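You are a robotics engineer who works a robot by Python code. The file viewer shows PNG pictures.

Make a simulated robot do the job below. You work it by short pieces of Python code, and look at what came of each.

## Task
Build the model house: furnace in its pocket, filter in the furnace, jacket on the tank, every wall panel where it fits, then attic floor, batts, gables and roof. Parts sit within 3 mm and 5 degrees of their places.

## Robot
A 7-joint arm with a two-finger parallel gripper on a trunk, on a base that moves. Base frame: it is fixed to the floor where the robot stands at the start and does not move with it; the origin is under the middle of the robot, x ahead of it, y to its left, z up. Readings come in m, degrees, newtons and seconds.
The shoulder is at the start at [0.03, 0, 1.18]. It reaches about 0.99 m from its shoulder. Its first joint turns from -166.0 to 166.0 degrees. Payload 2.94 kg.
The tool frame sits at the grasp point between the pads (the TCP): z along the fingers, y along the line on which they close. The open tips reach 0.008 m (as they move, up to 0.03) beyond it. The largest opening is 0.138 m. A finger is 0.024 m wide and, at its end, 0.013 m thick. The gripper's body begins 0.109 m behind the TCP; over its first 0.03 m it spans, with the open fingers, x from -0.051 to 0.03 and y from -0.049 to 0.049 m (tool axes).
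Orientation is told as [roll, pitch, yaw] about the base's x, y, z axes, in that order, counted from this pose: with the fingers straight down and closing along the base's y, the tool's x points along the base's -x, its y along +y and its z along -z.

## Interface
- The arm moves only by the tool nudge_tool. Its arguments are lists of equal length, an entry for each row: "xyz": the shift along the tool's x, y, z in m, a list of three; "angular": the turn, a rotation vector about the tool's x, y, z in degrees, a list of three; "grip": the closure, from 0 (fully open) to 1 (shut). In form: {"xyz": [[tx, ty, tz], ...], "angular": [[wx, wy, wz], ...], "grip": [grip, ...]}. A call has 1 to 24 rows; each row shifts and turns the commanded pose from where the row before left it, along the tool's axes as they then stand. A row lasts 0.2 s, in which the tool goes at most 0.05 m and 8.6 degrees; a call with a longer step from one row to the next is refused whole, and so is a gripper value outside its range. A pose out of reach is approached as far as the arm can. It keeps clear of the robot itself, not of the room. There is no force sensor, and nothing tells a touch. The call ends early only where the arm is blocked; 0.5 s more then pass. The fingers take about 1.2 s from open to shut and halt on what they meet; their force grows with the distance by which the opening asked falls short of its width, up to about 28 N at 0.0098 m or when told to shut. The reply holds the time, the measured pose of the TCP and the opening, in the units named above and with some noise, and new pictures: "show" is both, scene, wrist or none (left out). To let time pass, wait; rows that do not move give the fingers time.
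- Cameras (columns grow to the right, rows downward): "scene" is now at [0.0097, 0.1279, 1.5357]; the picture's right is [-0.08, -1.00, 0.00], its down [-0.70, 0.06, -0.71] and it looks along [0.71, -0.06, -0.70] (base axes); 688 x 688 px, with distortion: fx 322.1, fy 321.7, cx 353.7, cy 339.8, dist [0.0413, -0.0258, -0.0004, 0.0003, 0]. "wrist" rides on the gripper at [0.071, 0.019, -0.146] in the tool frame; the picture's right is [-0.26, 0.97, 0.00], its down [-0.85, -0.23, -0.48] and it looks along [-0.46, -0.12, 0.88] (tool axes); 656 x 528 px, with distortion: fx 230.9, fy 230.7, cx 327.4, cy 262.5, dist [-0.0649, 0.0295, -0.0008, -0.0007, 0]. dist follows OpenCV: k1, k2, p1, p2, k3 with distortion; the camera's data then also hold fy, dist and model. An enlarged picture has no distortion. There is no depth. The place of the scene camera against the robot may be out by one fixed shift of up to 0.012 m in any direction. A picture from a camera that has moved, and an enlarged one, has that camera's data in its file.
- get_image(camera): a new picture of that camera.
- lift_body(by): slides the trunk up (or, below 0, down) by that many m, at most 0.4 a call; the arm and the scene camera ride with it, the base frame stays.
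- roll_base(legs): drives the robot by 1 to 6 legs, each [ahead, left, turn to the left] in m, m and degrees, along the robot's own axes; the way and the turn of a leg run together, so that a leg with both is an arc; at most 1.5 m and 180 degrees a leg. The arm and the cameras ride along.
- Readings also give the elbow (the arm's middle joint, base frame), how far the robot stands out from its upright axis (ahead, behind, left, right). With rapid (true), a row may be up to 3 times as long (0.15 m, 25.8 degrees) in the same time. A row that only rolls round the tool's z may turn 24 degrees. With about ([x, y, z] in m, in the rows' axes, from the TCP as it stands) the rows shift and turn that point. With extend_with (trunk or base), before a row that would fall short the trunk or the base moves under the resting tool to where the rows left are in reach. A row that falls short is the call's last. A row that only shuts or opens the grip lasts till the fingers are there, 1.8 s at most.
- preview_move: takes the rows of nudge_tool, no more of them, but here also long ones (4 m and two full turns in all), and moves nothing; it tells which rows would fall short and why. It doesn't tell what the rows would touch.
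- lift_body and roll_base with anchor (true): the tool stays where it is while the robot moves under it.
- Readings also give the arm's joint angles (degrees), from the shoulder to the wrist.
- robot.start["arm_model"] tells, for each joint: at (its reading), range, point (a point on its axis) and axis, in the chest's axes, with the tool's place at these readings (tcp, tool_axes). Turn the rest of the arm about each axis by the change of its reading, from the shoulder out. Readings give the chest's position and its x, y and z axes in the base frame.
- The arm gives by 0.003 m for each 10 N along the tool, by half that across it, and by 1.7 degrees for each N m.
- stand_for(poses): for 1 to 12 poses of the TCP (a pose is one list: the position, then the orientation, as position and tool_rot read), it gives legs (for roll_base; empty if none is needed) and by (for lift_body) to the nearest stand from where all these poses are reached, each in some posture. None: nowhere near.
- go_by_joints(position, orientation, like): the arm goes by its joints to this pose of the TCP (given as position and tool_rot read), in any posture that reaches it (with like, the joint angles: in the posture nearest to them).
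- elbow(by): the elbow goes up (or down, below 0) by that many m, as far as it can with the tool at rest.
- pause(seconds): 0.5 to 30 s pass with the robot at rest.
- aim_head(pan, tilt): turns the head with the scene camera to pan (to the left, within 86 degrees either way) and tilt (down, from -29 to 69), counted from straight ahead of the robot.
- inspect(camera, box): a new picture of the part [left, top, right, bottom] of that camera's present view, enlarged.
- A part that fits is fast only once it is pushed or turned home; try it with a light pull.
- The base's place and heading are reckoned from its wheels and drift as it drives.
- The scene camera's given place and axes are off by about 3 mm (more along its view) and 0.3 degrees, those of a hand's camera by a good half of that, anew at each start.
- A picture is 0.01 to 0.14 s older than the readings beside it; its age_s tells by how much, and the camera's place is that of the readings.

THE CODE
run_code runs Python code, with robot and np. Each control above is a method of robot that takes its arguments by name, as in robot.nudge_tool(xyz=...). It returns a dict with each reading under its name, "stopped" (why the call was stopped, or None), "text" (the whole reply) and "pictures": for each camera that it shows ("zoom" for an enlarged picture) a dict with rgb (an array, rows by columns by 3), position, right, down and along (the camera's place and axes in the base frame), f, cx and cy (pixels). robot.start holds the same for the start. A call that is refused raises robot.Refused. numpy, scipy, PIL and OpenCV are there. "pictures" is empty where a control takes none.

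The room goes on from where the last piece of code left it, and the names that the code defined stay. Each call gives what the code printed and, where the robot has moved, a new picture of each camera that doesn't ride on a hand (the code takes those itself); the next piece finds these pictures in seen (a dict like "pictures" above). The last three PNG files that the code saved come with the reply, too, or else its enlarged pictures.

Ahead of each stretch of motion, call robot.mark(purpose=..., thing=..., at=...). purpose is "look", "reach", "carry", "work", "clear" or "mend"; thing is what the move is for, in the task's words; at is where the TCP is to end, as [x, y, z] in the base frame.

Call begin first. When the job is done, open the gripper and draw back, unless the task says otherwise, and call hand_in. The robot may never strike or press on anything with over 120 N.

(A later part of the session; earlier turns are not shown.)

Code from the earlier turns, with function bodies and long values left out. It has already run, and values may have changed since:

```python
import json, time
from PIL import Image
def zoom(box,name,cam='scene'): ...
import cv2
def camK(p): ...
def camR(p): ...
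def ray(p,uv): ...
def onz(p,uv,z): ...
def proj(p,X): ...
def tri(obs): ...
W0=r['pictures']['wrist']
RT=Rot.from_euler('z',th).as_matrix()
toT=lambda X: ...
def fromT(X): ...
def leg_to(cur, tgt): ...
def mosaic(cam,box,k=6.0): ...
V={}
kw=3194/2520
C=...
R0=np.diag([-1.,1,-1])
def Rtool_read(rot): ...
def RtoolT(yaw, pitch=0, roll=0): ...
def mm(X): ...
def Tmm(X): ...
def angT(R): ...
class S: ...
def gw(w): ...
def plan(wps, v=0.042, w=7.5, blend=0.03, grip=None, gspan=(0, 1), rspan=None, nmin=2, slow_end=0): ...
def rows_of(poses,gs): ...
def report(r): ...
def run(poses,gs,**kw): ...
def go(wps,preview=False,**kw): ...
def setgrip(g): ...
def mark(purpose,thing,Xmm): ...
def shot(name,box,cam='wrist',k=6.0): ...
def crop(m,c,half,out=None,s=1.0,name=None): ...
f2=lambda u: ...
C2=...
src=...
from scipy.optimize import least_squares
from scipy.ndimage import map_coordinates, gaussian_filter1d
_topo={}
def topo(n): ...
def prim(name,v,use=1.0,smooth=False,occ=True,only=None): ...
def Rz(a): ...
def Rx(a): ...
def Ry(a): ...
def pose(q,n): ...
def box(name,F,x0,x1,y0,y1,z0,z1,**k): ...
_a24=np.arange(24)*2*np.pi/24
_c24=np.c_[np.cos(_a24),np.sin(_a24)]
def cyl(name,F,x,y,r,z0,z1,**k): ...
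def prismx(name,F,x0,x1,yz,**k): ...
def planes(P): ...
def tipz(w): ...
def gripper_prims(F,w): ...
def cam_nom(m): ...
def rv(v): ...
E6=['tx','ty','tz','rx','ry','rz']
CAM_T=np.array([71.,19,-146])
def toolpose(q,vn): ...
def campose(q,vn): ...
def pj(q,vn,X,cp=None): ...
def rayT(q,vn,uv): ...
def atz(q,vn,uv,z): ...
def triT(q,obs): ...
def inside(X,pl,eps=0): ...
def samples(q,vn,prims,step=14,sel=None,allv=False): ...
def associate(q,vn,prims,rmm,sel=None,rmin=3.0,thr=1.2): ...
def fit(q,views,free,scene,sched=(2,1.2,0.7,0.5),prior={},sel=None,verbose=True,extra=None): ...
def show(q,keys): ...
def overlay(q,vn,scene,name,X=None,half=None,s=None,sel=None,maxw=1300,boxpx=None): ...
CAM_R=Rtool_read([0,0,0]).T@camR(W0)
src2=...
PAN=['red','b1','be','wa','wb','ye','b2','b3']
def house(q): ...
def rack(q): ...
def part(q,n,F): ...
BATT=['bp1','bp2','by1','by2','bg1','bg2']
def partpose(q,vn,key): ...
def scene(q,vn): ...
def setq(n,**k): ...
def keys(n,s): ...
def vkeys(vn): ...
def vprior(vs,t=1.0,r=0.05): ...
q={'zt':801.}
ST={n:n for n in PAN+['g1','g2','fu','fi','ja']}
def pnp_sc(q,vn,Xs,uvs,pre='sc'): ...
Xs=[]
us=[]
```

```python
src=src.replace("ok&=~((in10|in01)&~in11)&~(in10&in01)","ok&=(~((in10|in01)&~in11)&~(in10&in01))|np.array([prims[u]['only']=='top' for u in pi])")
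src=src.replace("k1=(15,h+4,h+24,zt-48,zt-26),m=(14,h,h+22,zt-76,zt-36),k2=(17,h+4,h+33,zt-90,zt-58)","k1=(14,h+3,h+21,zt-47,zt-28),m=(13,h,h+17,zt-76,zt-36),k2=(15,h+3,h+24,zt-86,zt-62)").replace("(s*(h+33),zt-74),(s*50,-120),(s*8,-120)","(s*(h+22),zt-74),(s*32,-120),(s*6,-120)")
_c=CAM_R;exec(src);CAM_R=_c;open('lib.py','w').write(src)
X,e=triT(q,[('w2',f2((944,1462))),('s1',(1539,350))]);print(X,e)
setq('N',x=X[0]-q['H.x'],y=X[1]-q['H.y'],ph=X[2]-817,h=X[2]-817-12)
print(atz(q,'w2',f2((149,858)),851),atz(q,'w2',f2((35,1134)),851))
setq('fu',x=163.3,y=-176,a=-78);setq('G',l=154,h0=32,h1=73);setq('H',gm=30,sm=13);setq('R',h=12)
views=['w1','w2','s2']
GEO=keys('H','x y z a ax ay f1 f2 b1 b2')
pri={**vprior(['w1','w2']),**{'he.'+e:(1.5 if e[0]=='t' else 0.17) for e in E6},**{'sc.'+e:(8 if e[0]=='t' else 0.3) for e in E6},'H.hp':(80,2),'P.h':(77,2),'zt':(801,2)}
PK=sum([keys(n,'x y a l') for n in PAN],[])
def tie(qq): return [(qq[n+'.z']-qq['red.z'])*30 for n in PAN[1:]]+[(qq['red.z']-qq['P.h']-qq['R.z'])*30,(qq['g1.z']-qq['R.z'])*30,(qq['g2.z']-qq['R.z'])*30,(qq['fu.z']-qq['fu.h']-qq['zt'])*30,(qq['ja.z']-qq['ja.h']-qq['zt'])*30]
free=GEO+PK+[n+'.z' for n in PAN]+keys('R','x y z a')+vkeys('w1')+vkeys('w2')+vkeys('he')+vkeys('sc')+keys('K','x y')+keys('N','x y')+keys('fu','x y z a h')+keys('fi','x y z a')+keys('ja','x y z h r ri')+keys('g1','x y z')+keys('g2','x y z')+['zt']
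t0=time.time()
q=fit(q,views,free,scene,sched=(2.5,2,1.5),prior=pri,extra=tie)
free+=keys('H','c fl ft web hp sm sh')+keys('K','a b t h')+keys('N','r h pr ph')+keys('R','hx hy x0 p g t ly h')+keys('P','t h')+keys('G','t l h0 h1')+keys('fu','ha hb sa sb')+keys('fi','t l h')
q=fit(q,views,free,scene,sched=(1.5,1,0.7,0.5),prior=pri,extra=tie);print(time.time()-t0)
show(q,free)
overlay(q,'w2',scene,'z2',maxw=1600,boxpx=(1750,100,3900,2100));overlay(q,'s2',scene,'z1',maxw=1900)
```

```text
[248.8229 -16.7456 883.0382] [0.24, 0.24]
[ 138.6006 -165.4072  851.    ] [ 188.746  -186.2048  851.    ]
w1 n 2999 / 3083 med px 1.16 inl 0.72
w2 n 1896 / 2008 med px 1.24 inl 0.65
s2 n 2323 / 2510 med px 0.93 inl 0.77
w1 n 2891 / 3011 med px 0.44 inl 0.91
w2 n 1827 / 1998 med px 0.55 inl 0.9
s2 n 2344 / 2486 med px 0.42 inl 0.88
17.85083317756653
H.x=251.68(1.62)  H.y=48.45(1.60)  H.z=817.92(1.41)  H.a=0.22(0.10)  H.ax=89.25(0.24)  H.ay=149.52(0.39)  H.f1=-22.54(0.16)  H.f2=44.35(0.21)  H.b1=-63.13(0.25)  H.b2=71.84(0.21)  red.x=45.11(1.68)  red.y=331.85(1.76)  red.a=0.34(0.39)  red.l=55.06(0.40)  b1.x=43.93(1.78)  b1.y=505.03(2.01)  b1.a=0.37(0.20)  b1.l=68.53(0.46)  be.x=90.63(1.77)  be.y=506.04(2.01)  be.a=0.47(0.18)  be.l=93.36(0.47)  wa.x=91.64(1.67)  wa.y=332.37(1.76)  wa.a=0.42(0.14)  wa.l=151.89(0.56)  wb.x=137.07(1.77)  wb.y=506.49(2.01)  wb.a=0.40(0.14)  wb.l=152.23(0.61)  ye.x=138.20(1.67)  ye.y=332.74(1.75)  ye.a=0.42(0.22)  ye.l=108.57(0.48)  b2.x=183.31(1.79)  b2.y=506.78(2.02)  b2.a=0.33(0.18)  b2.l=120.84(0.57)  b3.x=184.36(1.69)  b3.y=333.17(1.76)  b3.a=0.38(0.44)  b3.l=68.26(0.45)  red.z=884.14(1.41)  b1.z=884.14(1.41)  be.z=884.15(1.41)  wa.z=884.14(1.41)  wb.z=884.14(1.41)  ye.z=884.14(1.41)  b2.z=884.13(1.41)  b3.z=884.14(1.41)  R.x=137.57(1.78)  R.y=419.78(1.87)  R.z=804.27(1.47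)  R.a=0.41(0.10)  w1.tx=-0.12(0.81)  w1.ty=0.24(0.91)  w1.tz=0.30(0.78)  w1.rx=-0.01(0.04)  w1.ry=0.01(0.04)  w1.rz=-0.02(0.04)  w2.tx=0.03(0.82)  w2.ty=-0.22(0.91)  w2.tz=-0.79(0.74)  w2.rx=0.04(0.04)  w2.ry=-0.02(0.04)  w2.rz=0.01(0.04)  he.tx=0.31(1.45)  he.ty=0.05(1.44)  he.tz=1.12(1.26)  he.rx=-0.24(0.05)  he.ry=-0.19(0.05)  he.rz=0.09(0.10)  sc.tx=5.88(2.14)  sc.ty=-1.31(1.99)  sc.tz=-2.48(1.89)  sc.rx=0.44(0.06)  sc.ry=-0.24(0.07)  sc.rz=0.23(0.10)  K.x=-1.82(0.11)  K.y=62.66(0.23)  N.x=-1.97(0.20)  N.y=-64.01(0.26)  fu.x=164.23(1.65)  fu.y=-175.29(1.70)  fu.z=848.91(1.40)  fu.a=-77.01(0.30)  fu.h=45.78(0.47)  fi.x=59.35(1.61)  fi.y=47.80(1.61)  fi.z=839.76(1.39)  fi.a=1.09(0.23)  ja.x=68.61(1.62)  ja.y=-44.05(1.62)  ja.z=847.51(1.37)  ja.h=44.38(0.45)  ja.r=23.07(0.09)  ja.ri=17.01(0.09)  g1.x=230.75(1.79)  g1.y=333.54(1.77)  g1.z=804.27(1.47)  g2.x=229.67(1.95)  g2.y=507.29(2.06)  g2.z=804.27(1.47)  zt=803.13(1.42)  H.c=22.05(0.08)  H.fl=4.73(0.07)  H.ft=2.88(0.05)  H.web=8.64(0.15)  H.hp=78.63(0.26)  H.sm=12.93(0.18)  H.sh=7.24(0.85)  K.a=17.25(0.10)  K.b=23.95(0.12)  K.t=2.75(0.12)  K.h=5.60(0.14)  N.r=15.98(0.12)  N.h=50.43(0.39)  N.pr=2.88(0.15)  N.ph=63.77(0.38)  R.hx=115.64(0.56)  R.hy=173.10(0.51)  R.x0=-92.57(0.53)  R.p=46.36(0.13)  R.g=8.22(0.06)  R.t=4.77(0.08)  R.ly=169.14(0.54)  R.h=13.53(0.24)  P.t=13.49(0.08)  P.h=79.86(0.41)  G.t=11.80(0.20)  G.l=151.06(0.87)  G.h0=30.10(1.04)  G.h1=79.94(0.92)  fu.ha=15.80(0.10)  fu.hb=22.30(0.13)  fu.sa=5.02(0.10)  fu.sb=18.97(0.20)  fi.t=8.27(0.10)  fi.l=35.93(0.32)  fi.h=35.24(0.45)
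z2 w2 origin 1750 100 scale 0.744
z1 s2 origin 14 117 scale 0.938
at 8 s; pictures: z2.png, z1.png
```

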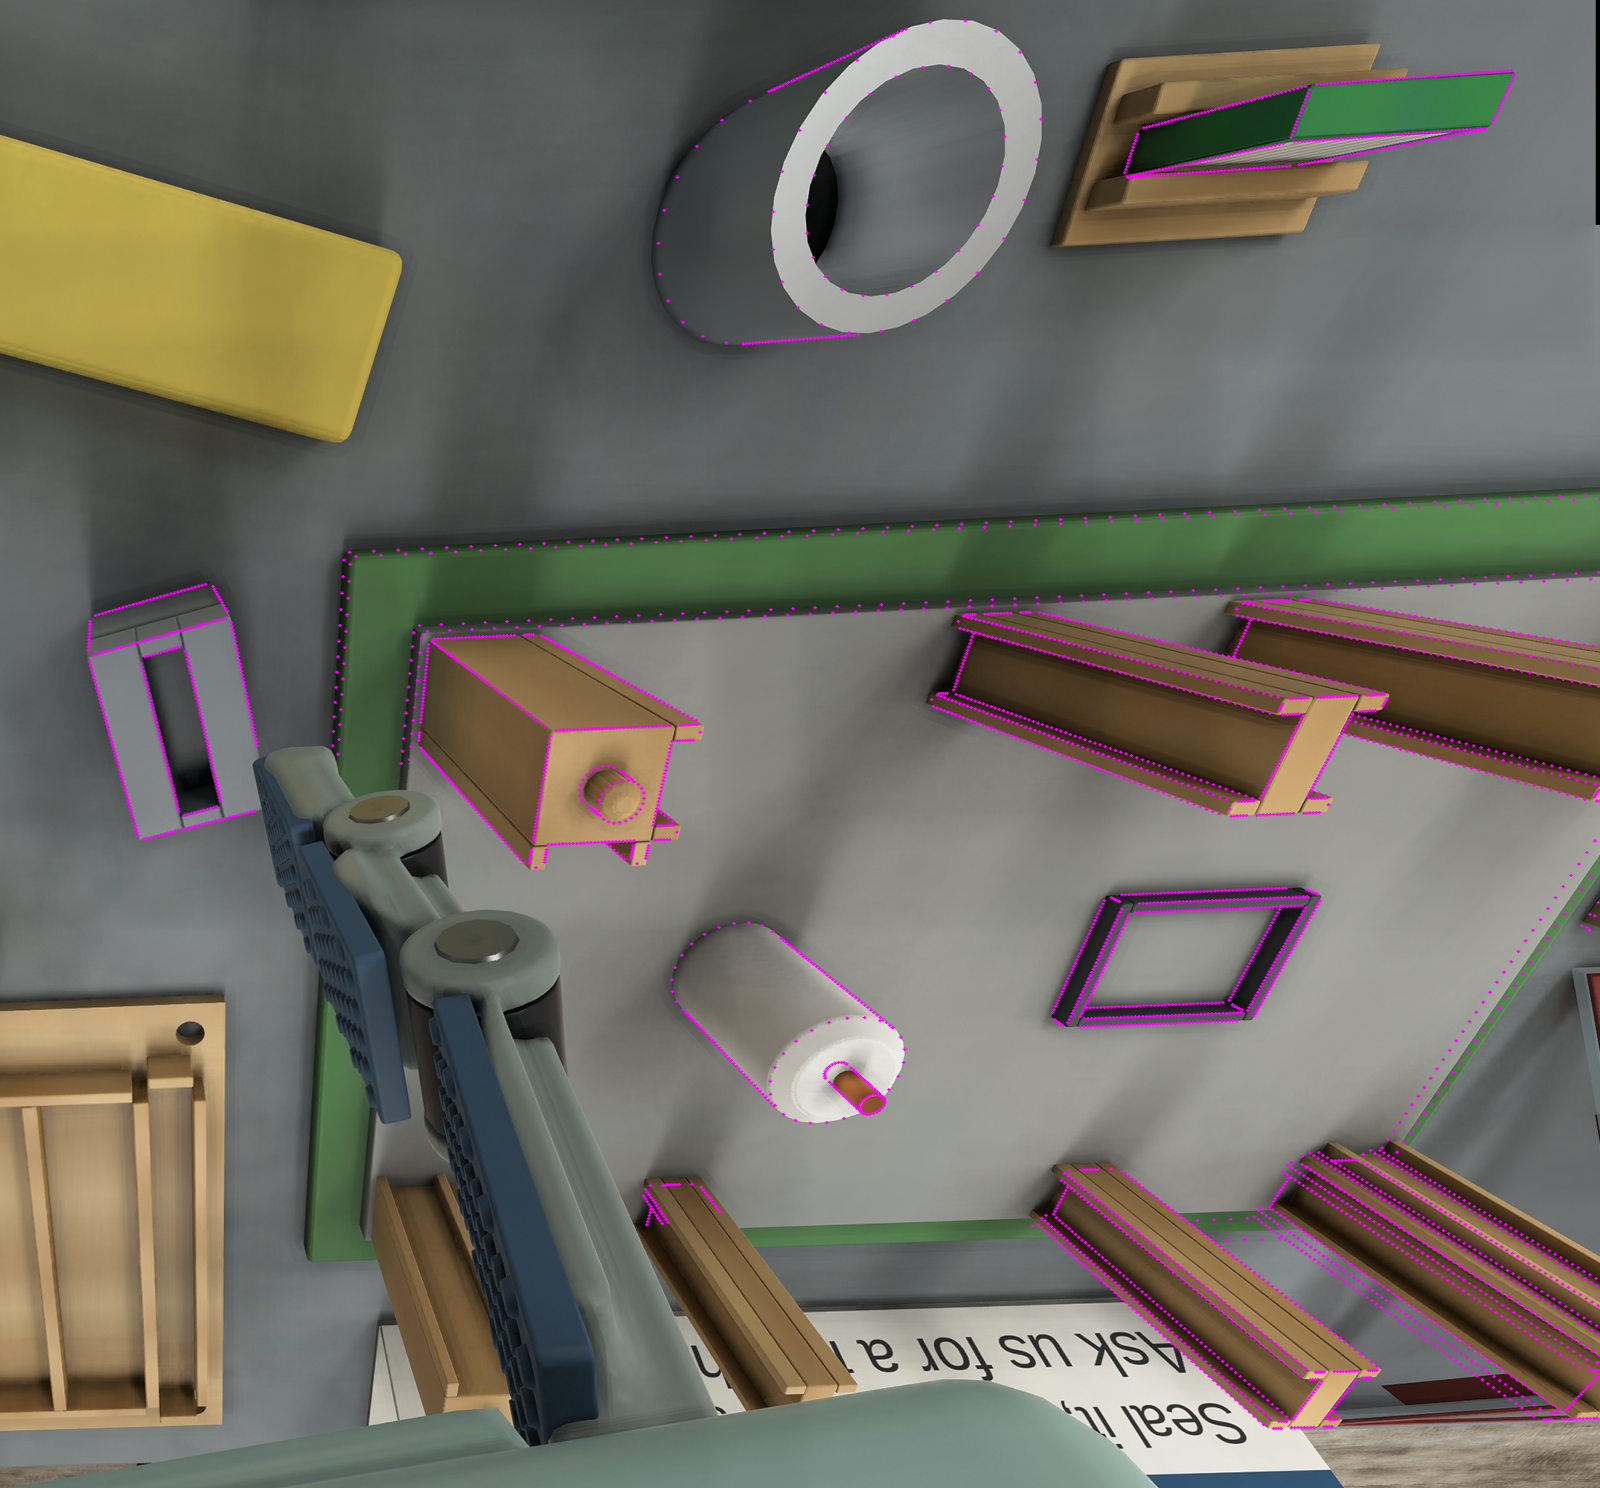

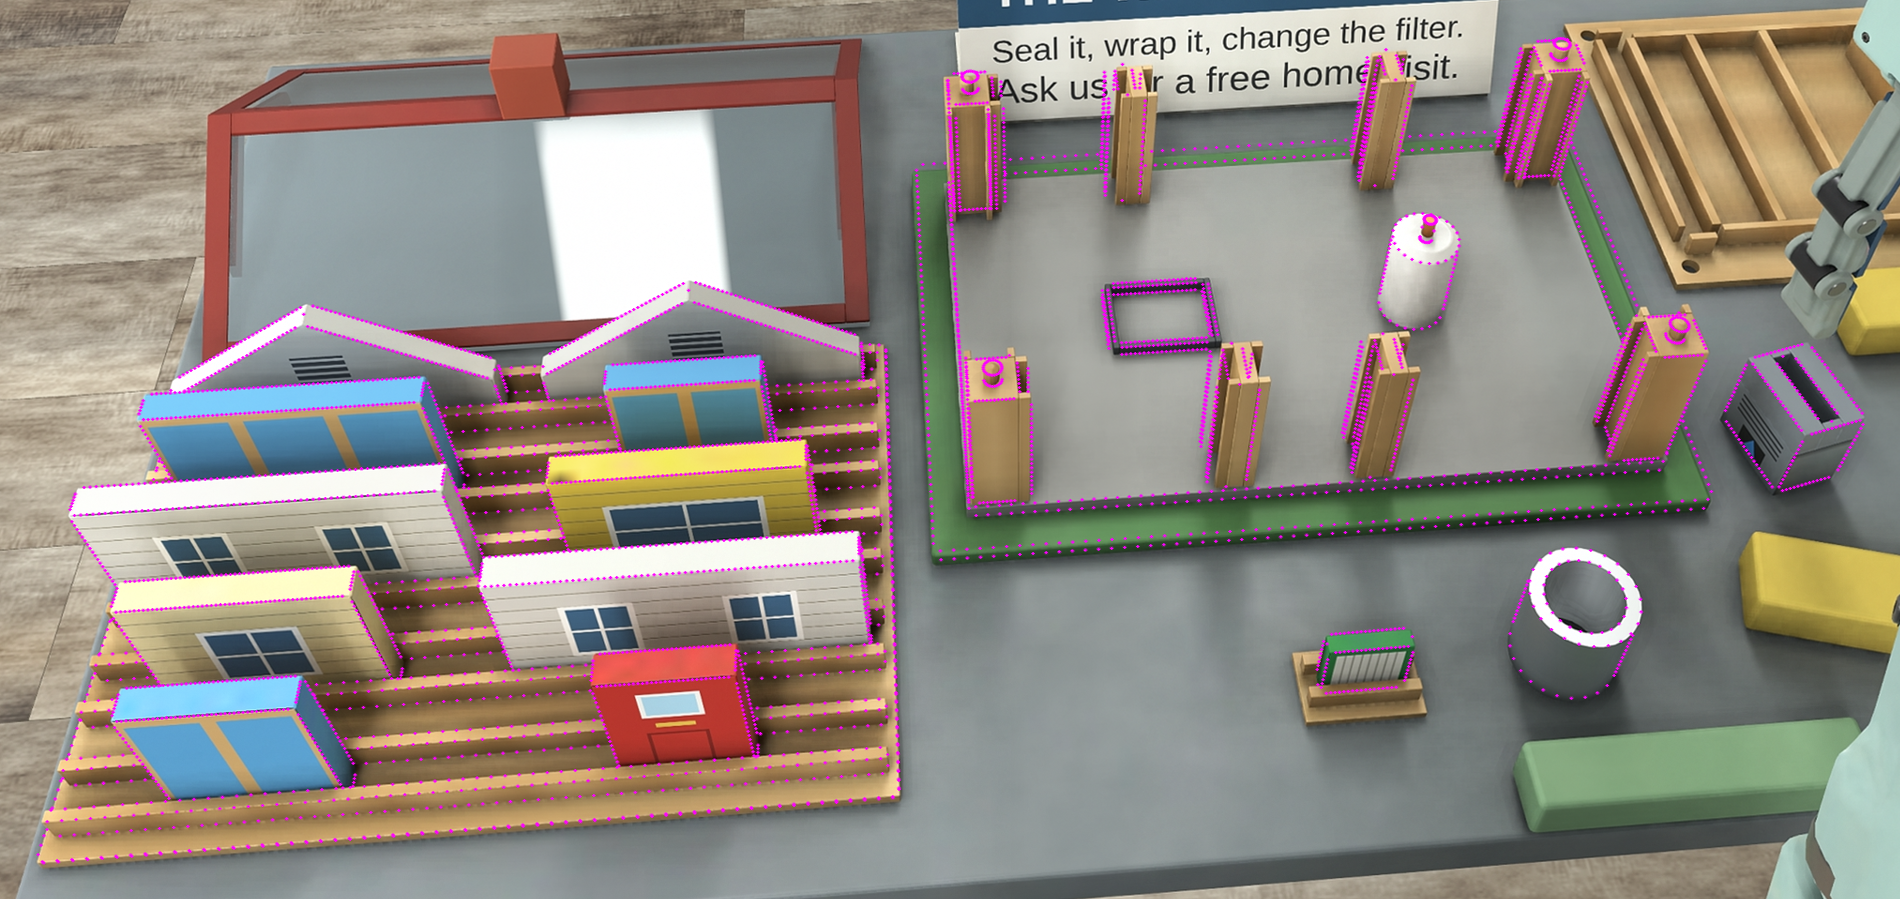

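```python
overlay(q,'s2',scene,'z1',boxpx=(980,160,1880,700),maxw=1800);overlay(q,'w1',scene,'z2',boxpx=(1150,850,2050,1680),maxw=1500)
```

```text
z1 s2 origin 980 160 scale 2.0
z2 w1 origin 1150 850 scale 1.667
at 8 s; pictures: z1.png, z2.png
```

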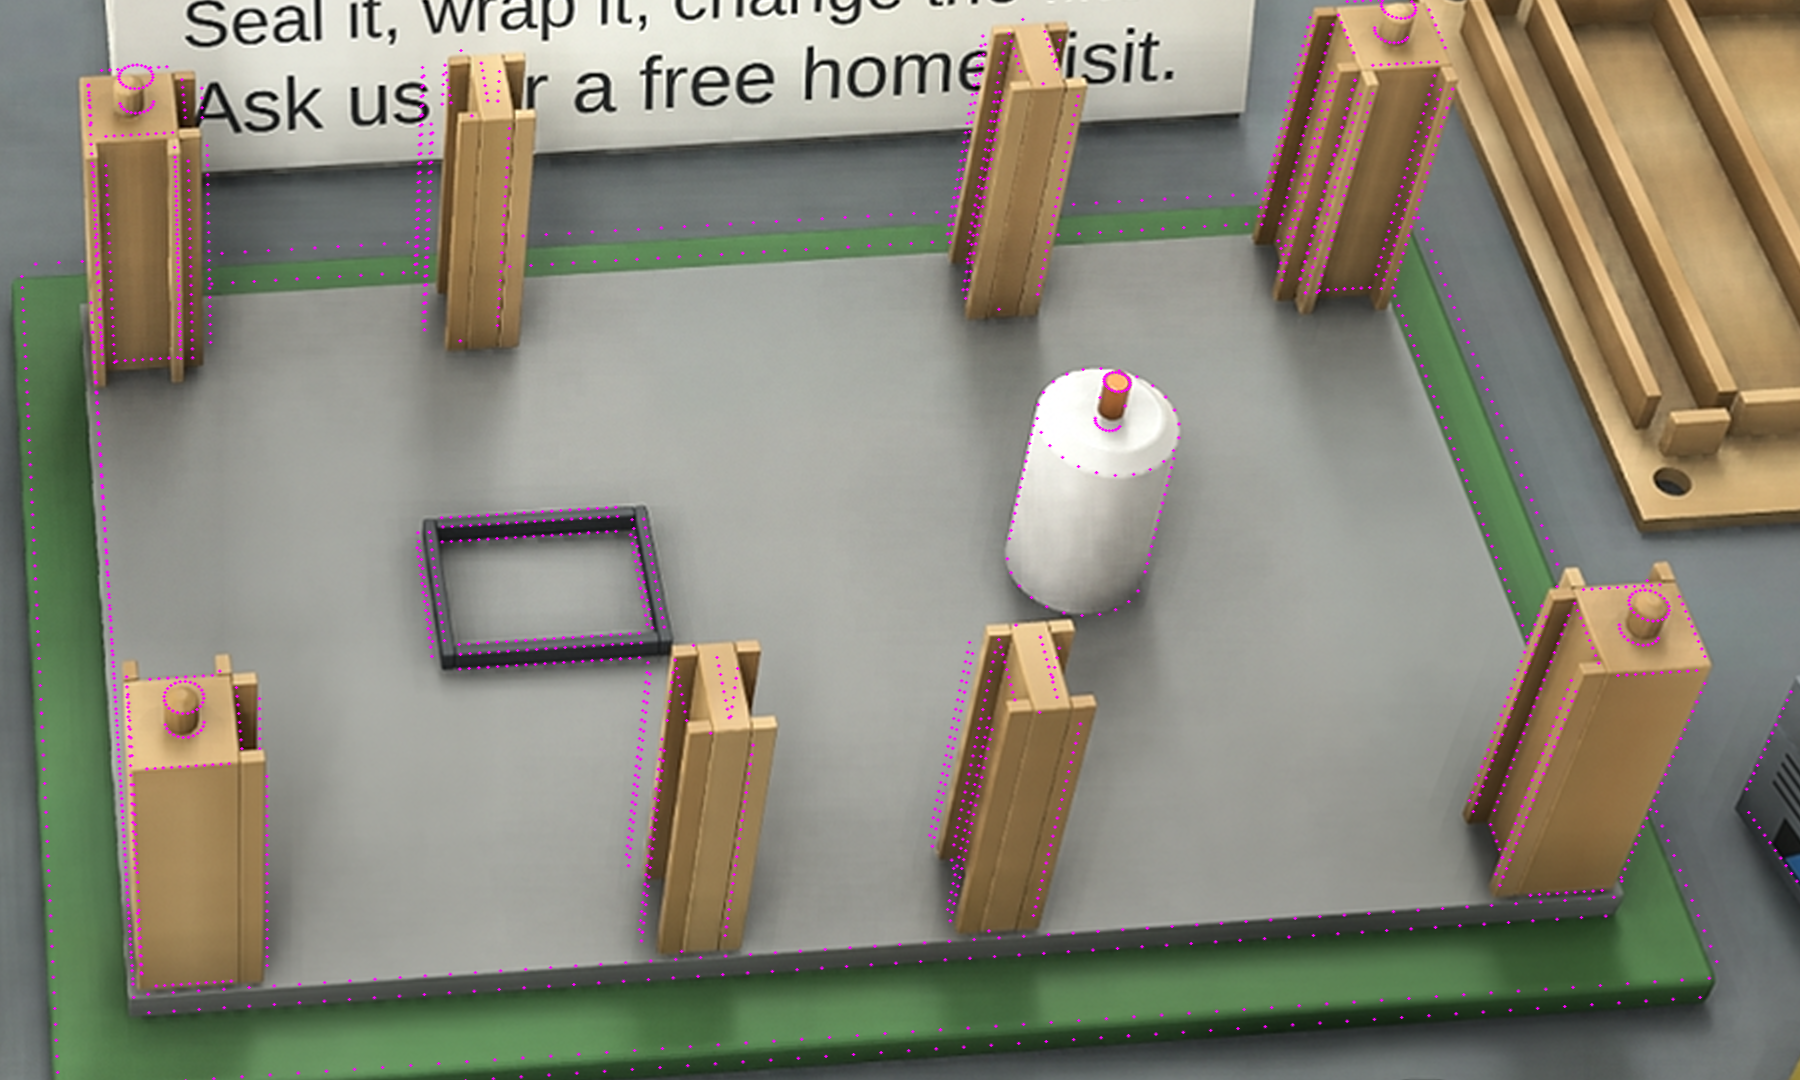

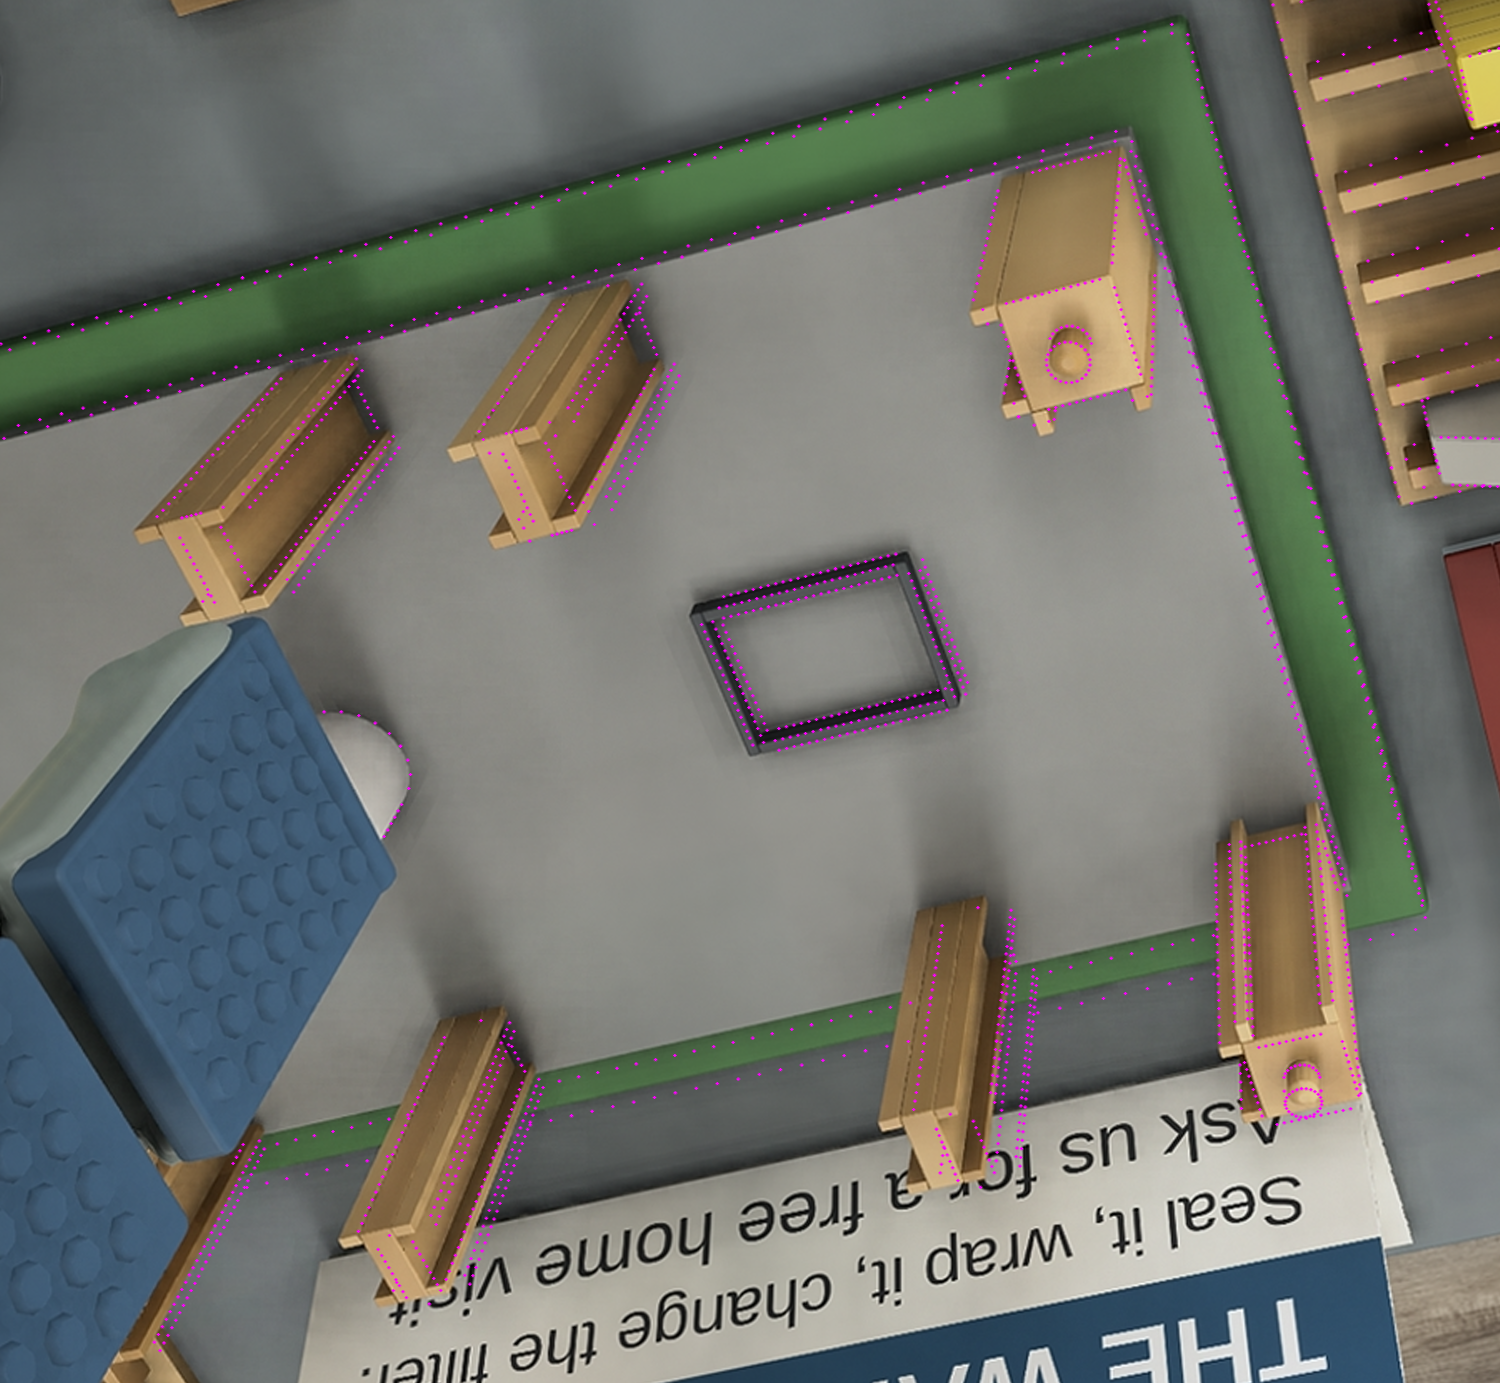

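```python
def hpt(q,nm):
    p,where,lev=nm.split(':');F=pose(q,'H');c=q['H.c']/2;z=q['H.hp'] if lev=='t' else 0
    if p in('f1','f2','b1','b2'):
        x=(-1 if p[0]=='f' else 1)*q['H.ax']+(-c if where[0]=='F' else c);y=q['H.'+p]+(1 if where[1]=='L' else -1)*(q['H.web']/2+q['H.fl'])
    else:
        sx=-1 if p[0]=='F' else 1;sy=1 if p[1]=='L' else -1;x=sx*(q['H.ax']+c);y=sy*(q['H.ay']+c) if where=='o' else sy*(q['H.ay']-c-q['H.fl'])
    return F[0]@[x,y,z]+F[1]
o_s={'FL:o:t':(130,768),'FL:f:t':(264,761),'f2:FL:t':(685,731),'f2:FR:t':(776,726),'f2:BL:t':(673,646),'f2:BR:t':(759,641),'f1:FL:t':(1008,712),'f1:FR:t':(1095,707),'f1:BL:t':(987,626),'f1:BR:t':(1073,620),'FR:o:t':(1711,664),'FR:f:t':(1579,674),'b2:FL:t':(457,124),'b2:FR:t':(535,119),'b2:BL:t':(449,58),'b2:BR:t':(524,53),'b1:FL:t':(1010,92),'b1:FR:t':(1086,88),'b1:BL:t':(993,26),'b1:BR:t':(1067,22),'BL:o:t':(80,77),'f2:FL:b':(660,953),'f2:FR:b':(741,949),'f1:FL:b':(958,934),'f1:FR:b':(1038,930),'b2:FL:b':(446,351),'b2:FR:b':(520,347),'b1:FL:b':(966,319),'b1:FR:b':(1038,315),'FL:o:b':(139,991),'FR:o:b':(1616,888)}
o_1={'FL:o:t':(1111,276),'FL:f:t':(971,313),'f2:FL:t':(536,426),'f2:FR:t':(447,447),'f2:BL:t':(578,527),'f2:BR:t':(493,549),'f1:FL:t':(220,509),'f1:FR:t':(134,531),'f1:BL:t':(264,607),'f1:BR:t':(184,626),'b2:FL:t':(956,1101),'b2:FR:t':(878,1118),'b1:FL:t':(412,1224),'b1:FR:t':(339,1239),'b1:BR:t':(378,1309),'BL:o:t':(1358,1098),'f2:FL:b':(627,283),'f1:FL:b':(355,357),'b2:FL:b':(984,897),'b2:FR:b':(919,911),'b1:FL:b':(501,1008),'b1:FR:b':(440,1021),'FL:o:b':(1124,148)}
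o_2={'FR:o:t':(546,1001),'FR:f:t':(735,993),'f1:FR:t':(1456,961),'f1:FL:t':(1586,955),'f1:BR:t':(1387,1105),'f1:BL:t':(1508,1099),'b2:FR:t':(1484,1797),'b2:FL:t':(1575,1794),'b2:BR:t':(1441,1865),'b1:FR:t':(838,1815),'b1:FL:t':(926,1812),'f1:FR:b':(1048,857),'f2:FR:b':(1390,841),'b1:FR:b':(665,1557),'b1:FL:b':(727,1554),'b2:FR:b':(1172,1540),'b2:FL:b':(1235,1537),'FR:o:b':(396,886)}
obs=[('s2',k,np.array(v)/2+[980,160]) for k,v in o_s.items()]+[('w1',k,np.array(v)/(1500/900)+[1150,850]) for k,v in o_1.items()]+[('w2',k,f2(v)) for k,v in o_2.items()]
def ptfit(q,free,resf,prior):
    def f(x):
        qq=dict(q);qq.update(zip(free,x));pr=[(qq[k]-(prior[k][0] if isinstance(prior[k],tuple) else 0))/(prior[k][1] if isinstance(prior[k],tuple) else prior[k]) for k in free if k in prior]
        return np.r_[resf(qq),pr]
    s=least_squares(f,[q.get(k,0.) for k in free],loss='soft_l1',f_scale=2,x_scale='jac');qq=dict(q);qq.update(zip(free,s.x));fit.sd=dict(zip(free,np.sqrt(np.diag(np.linalg.pinv(s.jac.T@s.jac)))));return qq
rf=lambda qq:np.concatenate([pj(qq,vn,hpt(qq,k))-u for vn,k,u in obs])/1.5
for add in([],['wrist.f','scene.f']):
    fr=GEO+keys('H','c fl hp')+vkeys('w1')+vkeys('w2')+vkeys('he')+vkeys('sc')+add
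    q2=ptfit(q,fr,rf,{**pri,'wrist.f':0.01,'scene.f':0.01});show(q2,fr);e=rf(q2).reshape(-1,2)*1.5
    print('rms',e.std(),[q2.get(a) for a in add])
    print([(vn,k,tuple(x.round(0))) for (vn,k,u),x in zip(obs,e) if np.abs(x).max()>2.5])
    if not add:q3=q2
```

```text
H.x=247.76(1.69)  H.y=47.60(1.64)  H.z=819.82(1.99)  H.a=0.46(0.13)  H.ax=87.38(0.27)  H.ay=149.71(0.46)  H.f1=-25.02(0.21)  H.f2=39.97(0.26)  H.b1=-64.89(0.31)  H.b2=65.14(0.36)  H.c=21.50(0.13)  H.fl=4.51(0.07)  H.hp=79.73(0.30)  w1.tx=-0.04(0.86)  w1.ty=0.26(0.96)  w1.tz=-0.08(0.83)  w1.rx=0.01(0.05)  w1.ry=0.02(0.05)  w1.rz=-0.01(0.05)  w2.tx=-0.06(0.86)  w2.ty=-0.27(0.97)  w2.tz=0.11(0.83)  w2.rx=-0.01(0.05)  w2.ry=-0.02(0.05)  w2.rz=0.01(0.05)  he.tx=0.37(1.49)  he.ty=0.01(1.45)  he.tz=-0.06(1.48)  he.rx=0.01(0.07)  he.ry=0.06(0.07)  he.rz=0.01(0.12)  sc.tx=7.58(2.46)  sc.ty=1.24(2.58)  sc.tz=-1.77(2.51)  sc.rx=0.15(0.12)  sc.ry=-0.08(0.12)  sc.rz=0.11(0.14)
rms 1.253666833537809 []
[('s2', 'FR:f:t', (np.float64(3.0), np.float64(-0.0))), ('w1', 'f1:BL:t', (np.float64(3.0), np.float64(-1.0))), ('w1', 'b2:FL:t', (np.float64(-1.0), np.float64(3.0))), ('w2', 'FR:o:t', (np.float64(3.0), np.float64(-0.0))), ('w2', 'b2:BR:t', (np.float64(-7.0), np.float64(1.0))), ('w2', 'b1:FR:b', (np.float64(-3.0), np.float64(0.0))), ('w2', 'b1:FL:b', (np.float64(4.0), np.float64(1.0))), ('w2', 'b2:FL:b', (np.float64(6.0), np.float64(0.0)))]
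H.x=247.58(1.72)  H.y=47.68(1.65)  H.z=820.13(2.04)  H.a=0.48(0.13)  H.ax=87.39(0.28)  H.ay=149.75(0.48)  H.f1=-25.07(0.22)  H.f2=39.98(0.26)  H.b1=-64.88(0.32)  H.b2=65.17(0.37)  H.c=21.51(0.14)  H.fl=4.50(0.07)  H.hp=79.69(0.31)  w1.tx=0.04(0.86)  w1.ty=0.25(0.97)  w1.tz=-0.26(0.86)  w1.rx=0.01(0.05)  w1.ry=0.02(0.05)  w1.rz=-0.01(0.05)  w2.tx=-0.10(0.86)  w2.ty=-0.28(0.97)  w2.tz=0.23(0.86)  w2.rx=-0.01(0.05)  w2.ry=-0.02(0.05)  w2.rz=0.01(0.05)  he.tx=0.28(1.48)  he.ty=0.00(1.45)  he.tz=0.06(1.48)  he.rx=0.01(0.07)  he.ry=0.07(0.07)  he.rz=-0.01(0.12)  sc.tx=4.30(4.18)  sc.ty=1.83(2.69)  sc.tz=1.80(4.52)  sc.rx=0.13(0.12)  sc.ry=-0.07(0.12)  sc.rz=0.10(0.14)  wrist.f=-0.00(0.00)  scene.f=0.01(0.01)
rms 1.2410817974003074 [np.float64(-0.0019145780575063954), np.float64(0.0054592250107192725)]
[('s2', 'FR:f:t', (np.float64(3.0), np.float64(-0.0))), ('w1', 'b2:FL:t', (np.float64(-1.0), np.float64(3.0))), ('w2', 'FR:o:t', (np.float64(3.0), np.float64(-0.0))), ('w2', 'b2:BR:t', (np.float64(-7.0), np.float64(1.0))), ('w2', 'b1:FR:b', (np.float64(-3.0), np.float64(0.0))), ('w2', 'b1:FL:b', (np.float64(4.0), np.float64(1.0))), ('w2', 'b2:FL:b', (np.float64(6.0), np.float64(1.0)))]
at 8 s; pictures: none, as the robot has not moved
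```

```python
src=src.replace("if L<14:continue","if L<8:continue")
_c=CAM_R;exec(src);CAM_R=_c;open('lib.py','w').write(src)
q=dict(q3);setq('H',c=22,fl=4.6,ft=2.5,web=8,hp=80,sm=13,sh=6,pr=3.5)
PP={n:triT(q,[('w2',f2(u)),('w1',np.array(C[n][1])*kw),('s2',C[n][0])]) for n,u in C2.items()}
for n,v in PP.items():print(n,v[0].round(1),v[1])
Fh=pose(q,'H');toH=lambda X:(X-Fh[1])@Fh[0]
k=toH(np.mean([PP[n][0] for n in('pkFR','pkFL','pkBL','pkBR')],0));setq('K',x=k[0],y=k[1]);print(k)
X=toH(triT(q,[('w2',f2((944,1462))),('s2',(1539,350))])[0]);setq('N',x=X[0],y=X[1],ph=X[2]);print(X)
X=np.mean([PP[n][0] for n in('filtFR','filtFL','filtBL','filtBR')],0);setq('fi',x=X[0],y=X[1],z=X[2])
X=PP['jacket'][0];setq('ja',x=X[0],y=X[1],z=X[2])
X=(PP['fuFL'][0]+PP['fuBR'][0])/2;setq('fu',x=X[0],y=X[1],z=X[2])
nm=dict(red='red',b1='b1',be='be',wa='w1',wb='w2',ye='y',b2='b2',b3='b3')
zz=np.mean([triT(q,[('s2',C[b+c][0]),('w1',np.array(C[b+c][1])*kw)])[0][2] for b in nm.values() for c in('FL','FR','BL','BR')]);print(zz)
for a,b in nm.items():
    X=np.array([atz(q,'w1',np.array(C[b+c][1])*kw,zz) for c in('FL','FR','BL','BR')]);c=X.mean(0);setq(a,x=c[0],y=c[1],z=zz,l=X[[0,2],1].mean()-X[[1,3],1].mean())
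dz=zz-884.1;q['R.z']+=dz;q['g1.z']+=dz;q['g2.z']+=dz;q['zt']=q['R.z']-4
for n in('R','g1','g2'):q[n+'.x']-=2;q[n+'.y']-=1.5
pri['zt']=(q['zt'],3)
cams=vkeys('w1')+vkeys('w2')+vkeys('he')+vkeys('sc')
q=fit(q,views,[k for k in free if k not in cams and k[0]!='H'],scene,sched=(2,1.5,1),prior=pri,extra=tie)
q=fit(q,views,free,scene,sched=(1,0.7,0.5,0.4),prior=pri,extra=tie);show(q,free)
overlay(q,'s2',scene,'z1',boxpx=(980,160,2040,900),maxw=1800);overlay(q,'w2',scene,'z2',maxw=1600,boxpx=(1750,100,3900,2100))
```

```text
grFR [ 132.1 -132.7  809.1] [0.75, 0.47, 0.97]
pkFR [226.6  81.3 824. ] [0.93, 0.58, 1.39]
pkFL [227.  134.5 824.2] [0.51, 1.5, 1.05]
pkBL [266.2 134.4 825.1] [0.36, 1.41, 1.17]
pkBR [267.   81.3 825. ] [0.08, 0.66, 0.59]
filtFR [ 54.3  28.2 840.9] [0.14, 0.67, 0.6]
filtFL [ 53.9  64.7 840.4] [0.37, 0.78, 0.83]
filtBL [ 61.3  63.7 841.1] [0.18, 0.33, 0.17]
filtBR [ 61.7  27.9 841. ] [0.34, 0.39, 0.58]
jacket [ 66.6 -45.5 849.4] [0.35, 0.23, 0.44]
pegFR [ 161.7 -102.8  905.6] [0.16, 1.32, 1.2]
fuFL [ 137.1 -165.8  850.2] [1.07, 1.61, 0.6]
fuBR [ 187.6 -187.   851.2] [0.55, 0.32, 0.75]
[-0.585  60.2808  4.7619]
[ -0.1195 -64.9747  63.5528]
888.3359136466472
w1 n 3044 / 3075 med px 0.43 inl 0.92
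w2 n 1969 / 1999 med px 1.12 inl 0.68
s2 n 2577 / 2616 med px 0.43 inl 0.93
w1 n 3034 / 3075 med px 0.25 inl 0.94
w2 n 1960 / 1996 med px 0.34 inl 0.96
s2 n 2569 / 2610 med px 0.27 inl 0.95
H.x=247.57(1.62)  H.y=47.47(1.60)  H.z=819.10(1.63)  H.a=0.50(0.10)  H.ax=87.39(0.24)  H.ay=149.90(0.40)  H.f1=-24.98(0.12)  H.f2=40.01(0.16)  H.b1=-65.02(0.21)  H.b2=64.93(0.19)  red.x=43.61(1.68)  red.y=329.57(1.76)  red.a=0.38(0.40)  red.l=54.72(0.39)  b1.x=42.00(1.78)  b1.y=501.33(2.01)  b1.a=0.06(0.21)  b1.l=68.13(0.42)  be.x=87.98(1.77)  be.y=501.97(2.01)  be.a=0.69(0.18)  be.l=92.44(0.46)  wa.x=89.25(1.66)  wa.y=329.84(1.76)  wa.a=0.56(0.15)  wa.l=150.95(0.55)  wb.x=133.93(1.77)  wb.y=502.27(2.01)  wb.a=0.58(0.14)  wb.l=150.67(0.59)  ye.x=135.48(1.66)  ye.y=330.23(1.75)  ye.a=0.57(0.21)  ye.l=107.98(0.47)  b2.x=179.60(1.78)  b2.y=502.45(2.01)  b2.a=0.45(0.19)  b2.l=119.68(0.55)  b3.x=181.19(1.68)  b3.y=330.64(1.76)  b3.a=0.41(0.47)  b3.l=67.94(0.42)  red.z=886.32(1.60)  b1.z=886.32(1.60)  be.z=886.33(1.60)  wa.z=886.32(1.60)  wb.z=886.32(1.60)  ye.z=886.33(1.60)  b2.z=886.32(1.60)  b3.z=886.32(1.60)  R.x=134.42(1.77)  R.y=417.49(1.87)  R.z=806.76(1.68)  R.a=0.51(0.10)  w1.tx=0.17(0.82)  w1.ty=0.37(0.92)  w1.tz=-0.52(0.78)  w1.rx=0.00(0.04)  w1.ry=0.01(0.04)  w1.rz=-0.00(0.04)  w2.tx=-0.30(0.82)  w2.ty=-0.40(0.92)  w2.tz=0.38(0.75)  w2.rx=-0.01(0.04)  w2.ry=-0.01(0.04)  w2.rz=0.00(0.04)  he.tx=0.48(1.45)  he.ty=0.09(1.44)  he.tz=0.31(1.34)  he.rx=0.05(0.04)  he.ry=0.07(0.04)  he.rz=0.04(0.10)  sc.tx=8.48(2.10)  sc.ty=2.27(1.94)  sc.tz=-1.52(1.89)  sc.rx=0.06(0.05)  sc.ry=0.02(0.06)  sc.rz=0.09(0.10)  K.x=-0.00(0.09)  K.y=59.92(0.20)  N.x=0.01(0.20)  N.y=-64.95(0.26)  fu.x=162.82(1.64)  fu.y=-176.89(1.71)  fu.z=850.83(1.62)  fu.a=-76.96(0.30)  fu.h=44.83(0.47)  fi.x=57.87(1.61)  fi.y=45.75(1.61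)  fi.z=840.56(1.62)  fi.a=1.20(0.24)  ja.x=67.20(1.61)  ja.y=-45.90(1.62)  ja.z=848.91(1.59)  ja.h=42.92(0.45)  ja.r=23.05(0.09)  ja.ri=16.98(0.09)  g1.x=227.26(1.78)  g1.y=330.75(1.77)  g1.z=806.76(1.69)  g2.x=227.02(1.95)  g2.y=505.76(2.11)  g2.z=806.76(1.69)  zt=806.00(1.67)  H.c=21.80(0.08)  H.fl=4.97(0.05)  H.ft=2.81(0.04)  H.web=7.76(0.11)  H.hp=80.09(0.24)  H.sm=12.55(0.16)  H.sh=7.00(0.81)  K.a=17.10(0.10)  K.b=23.60(0.11)  K.t=2.75(0.11)  K.h=5.62(0.12)  N.r=15.94(0.12)  N.h=50.24(0.39)  N.pr=2.86(0.15)  N.ph=63.62(0.37)  R.hx=114.76(0.54)  R.hy=173.02(0.51)  R.x0=-91.78(0.51)  R.p=45.96(0.13)  R.g=8.15(0.06)  R.t=4.73(0.08)  R.ly=169.11(0.52)  R.h=13.60(0.24)  P.t=13.20(0.08)  P.h=79.55(0.39)  G.t=11.60(0.22)  G.l=149.34(0.98)  G.h0=29.79(1.08)  G.h1=79.44(0.94)  fu.ha=15.80(0.10)  fu.hb=22.26(0.12)  fu.sa=5.01(0.09)  fu.sb=18.92(0.19)  fi.t=8.27(0.11)  fi.l=35.84(0.32)  fi.h=35.30(0.46)
z1 s2 origin 980 160 scale 1.698
z2 w2 origin 1750 100 scale 0.744
at 8 s; pictures: z1.png, z2.png
```

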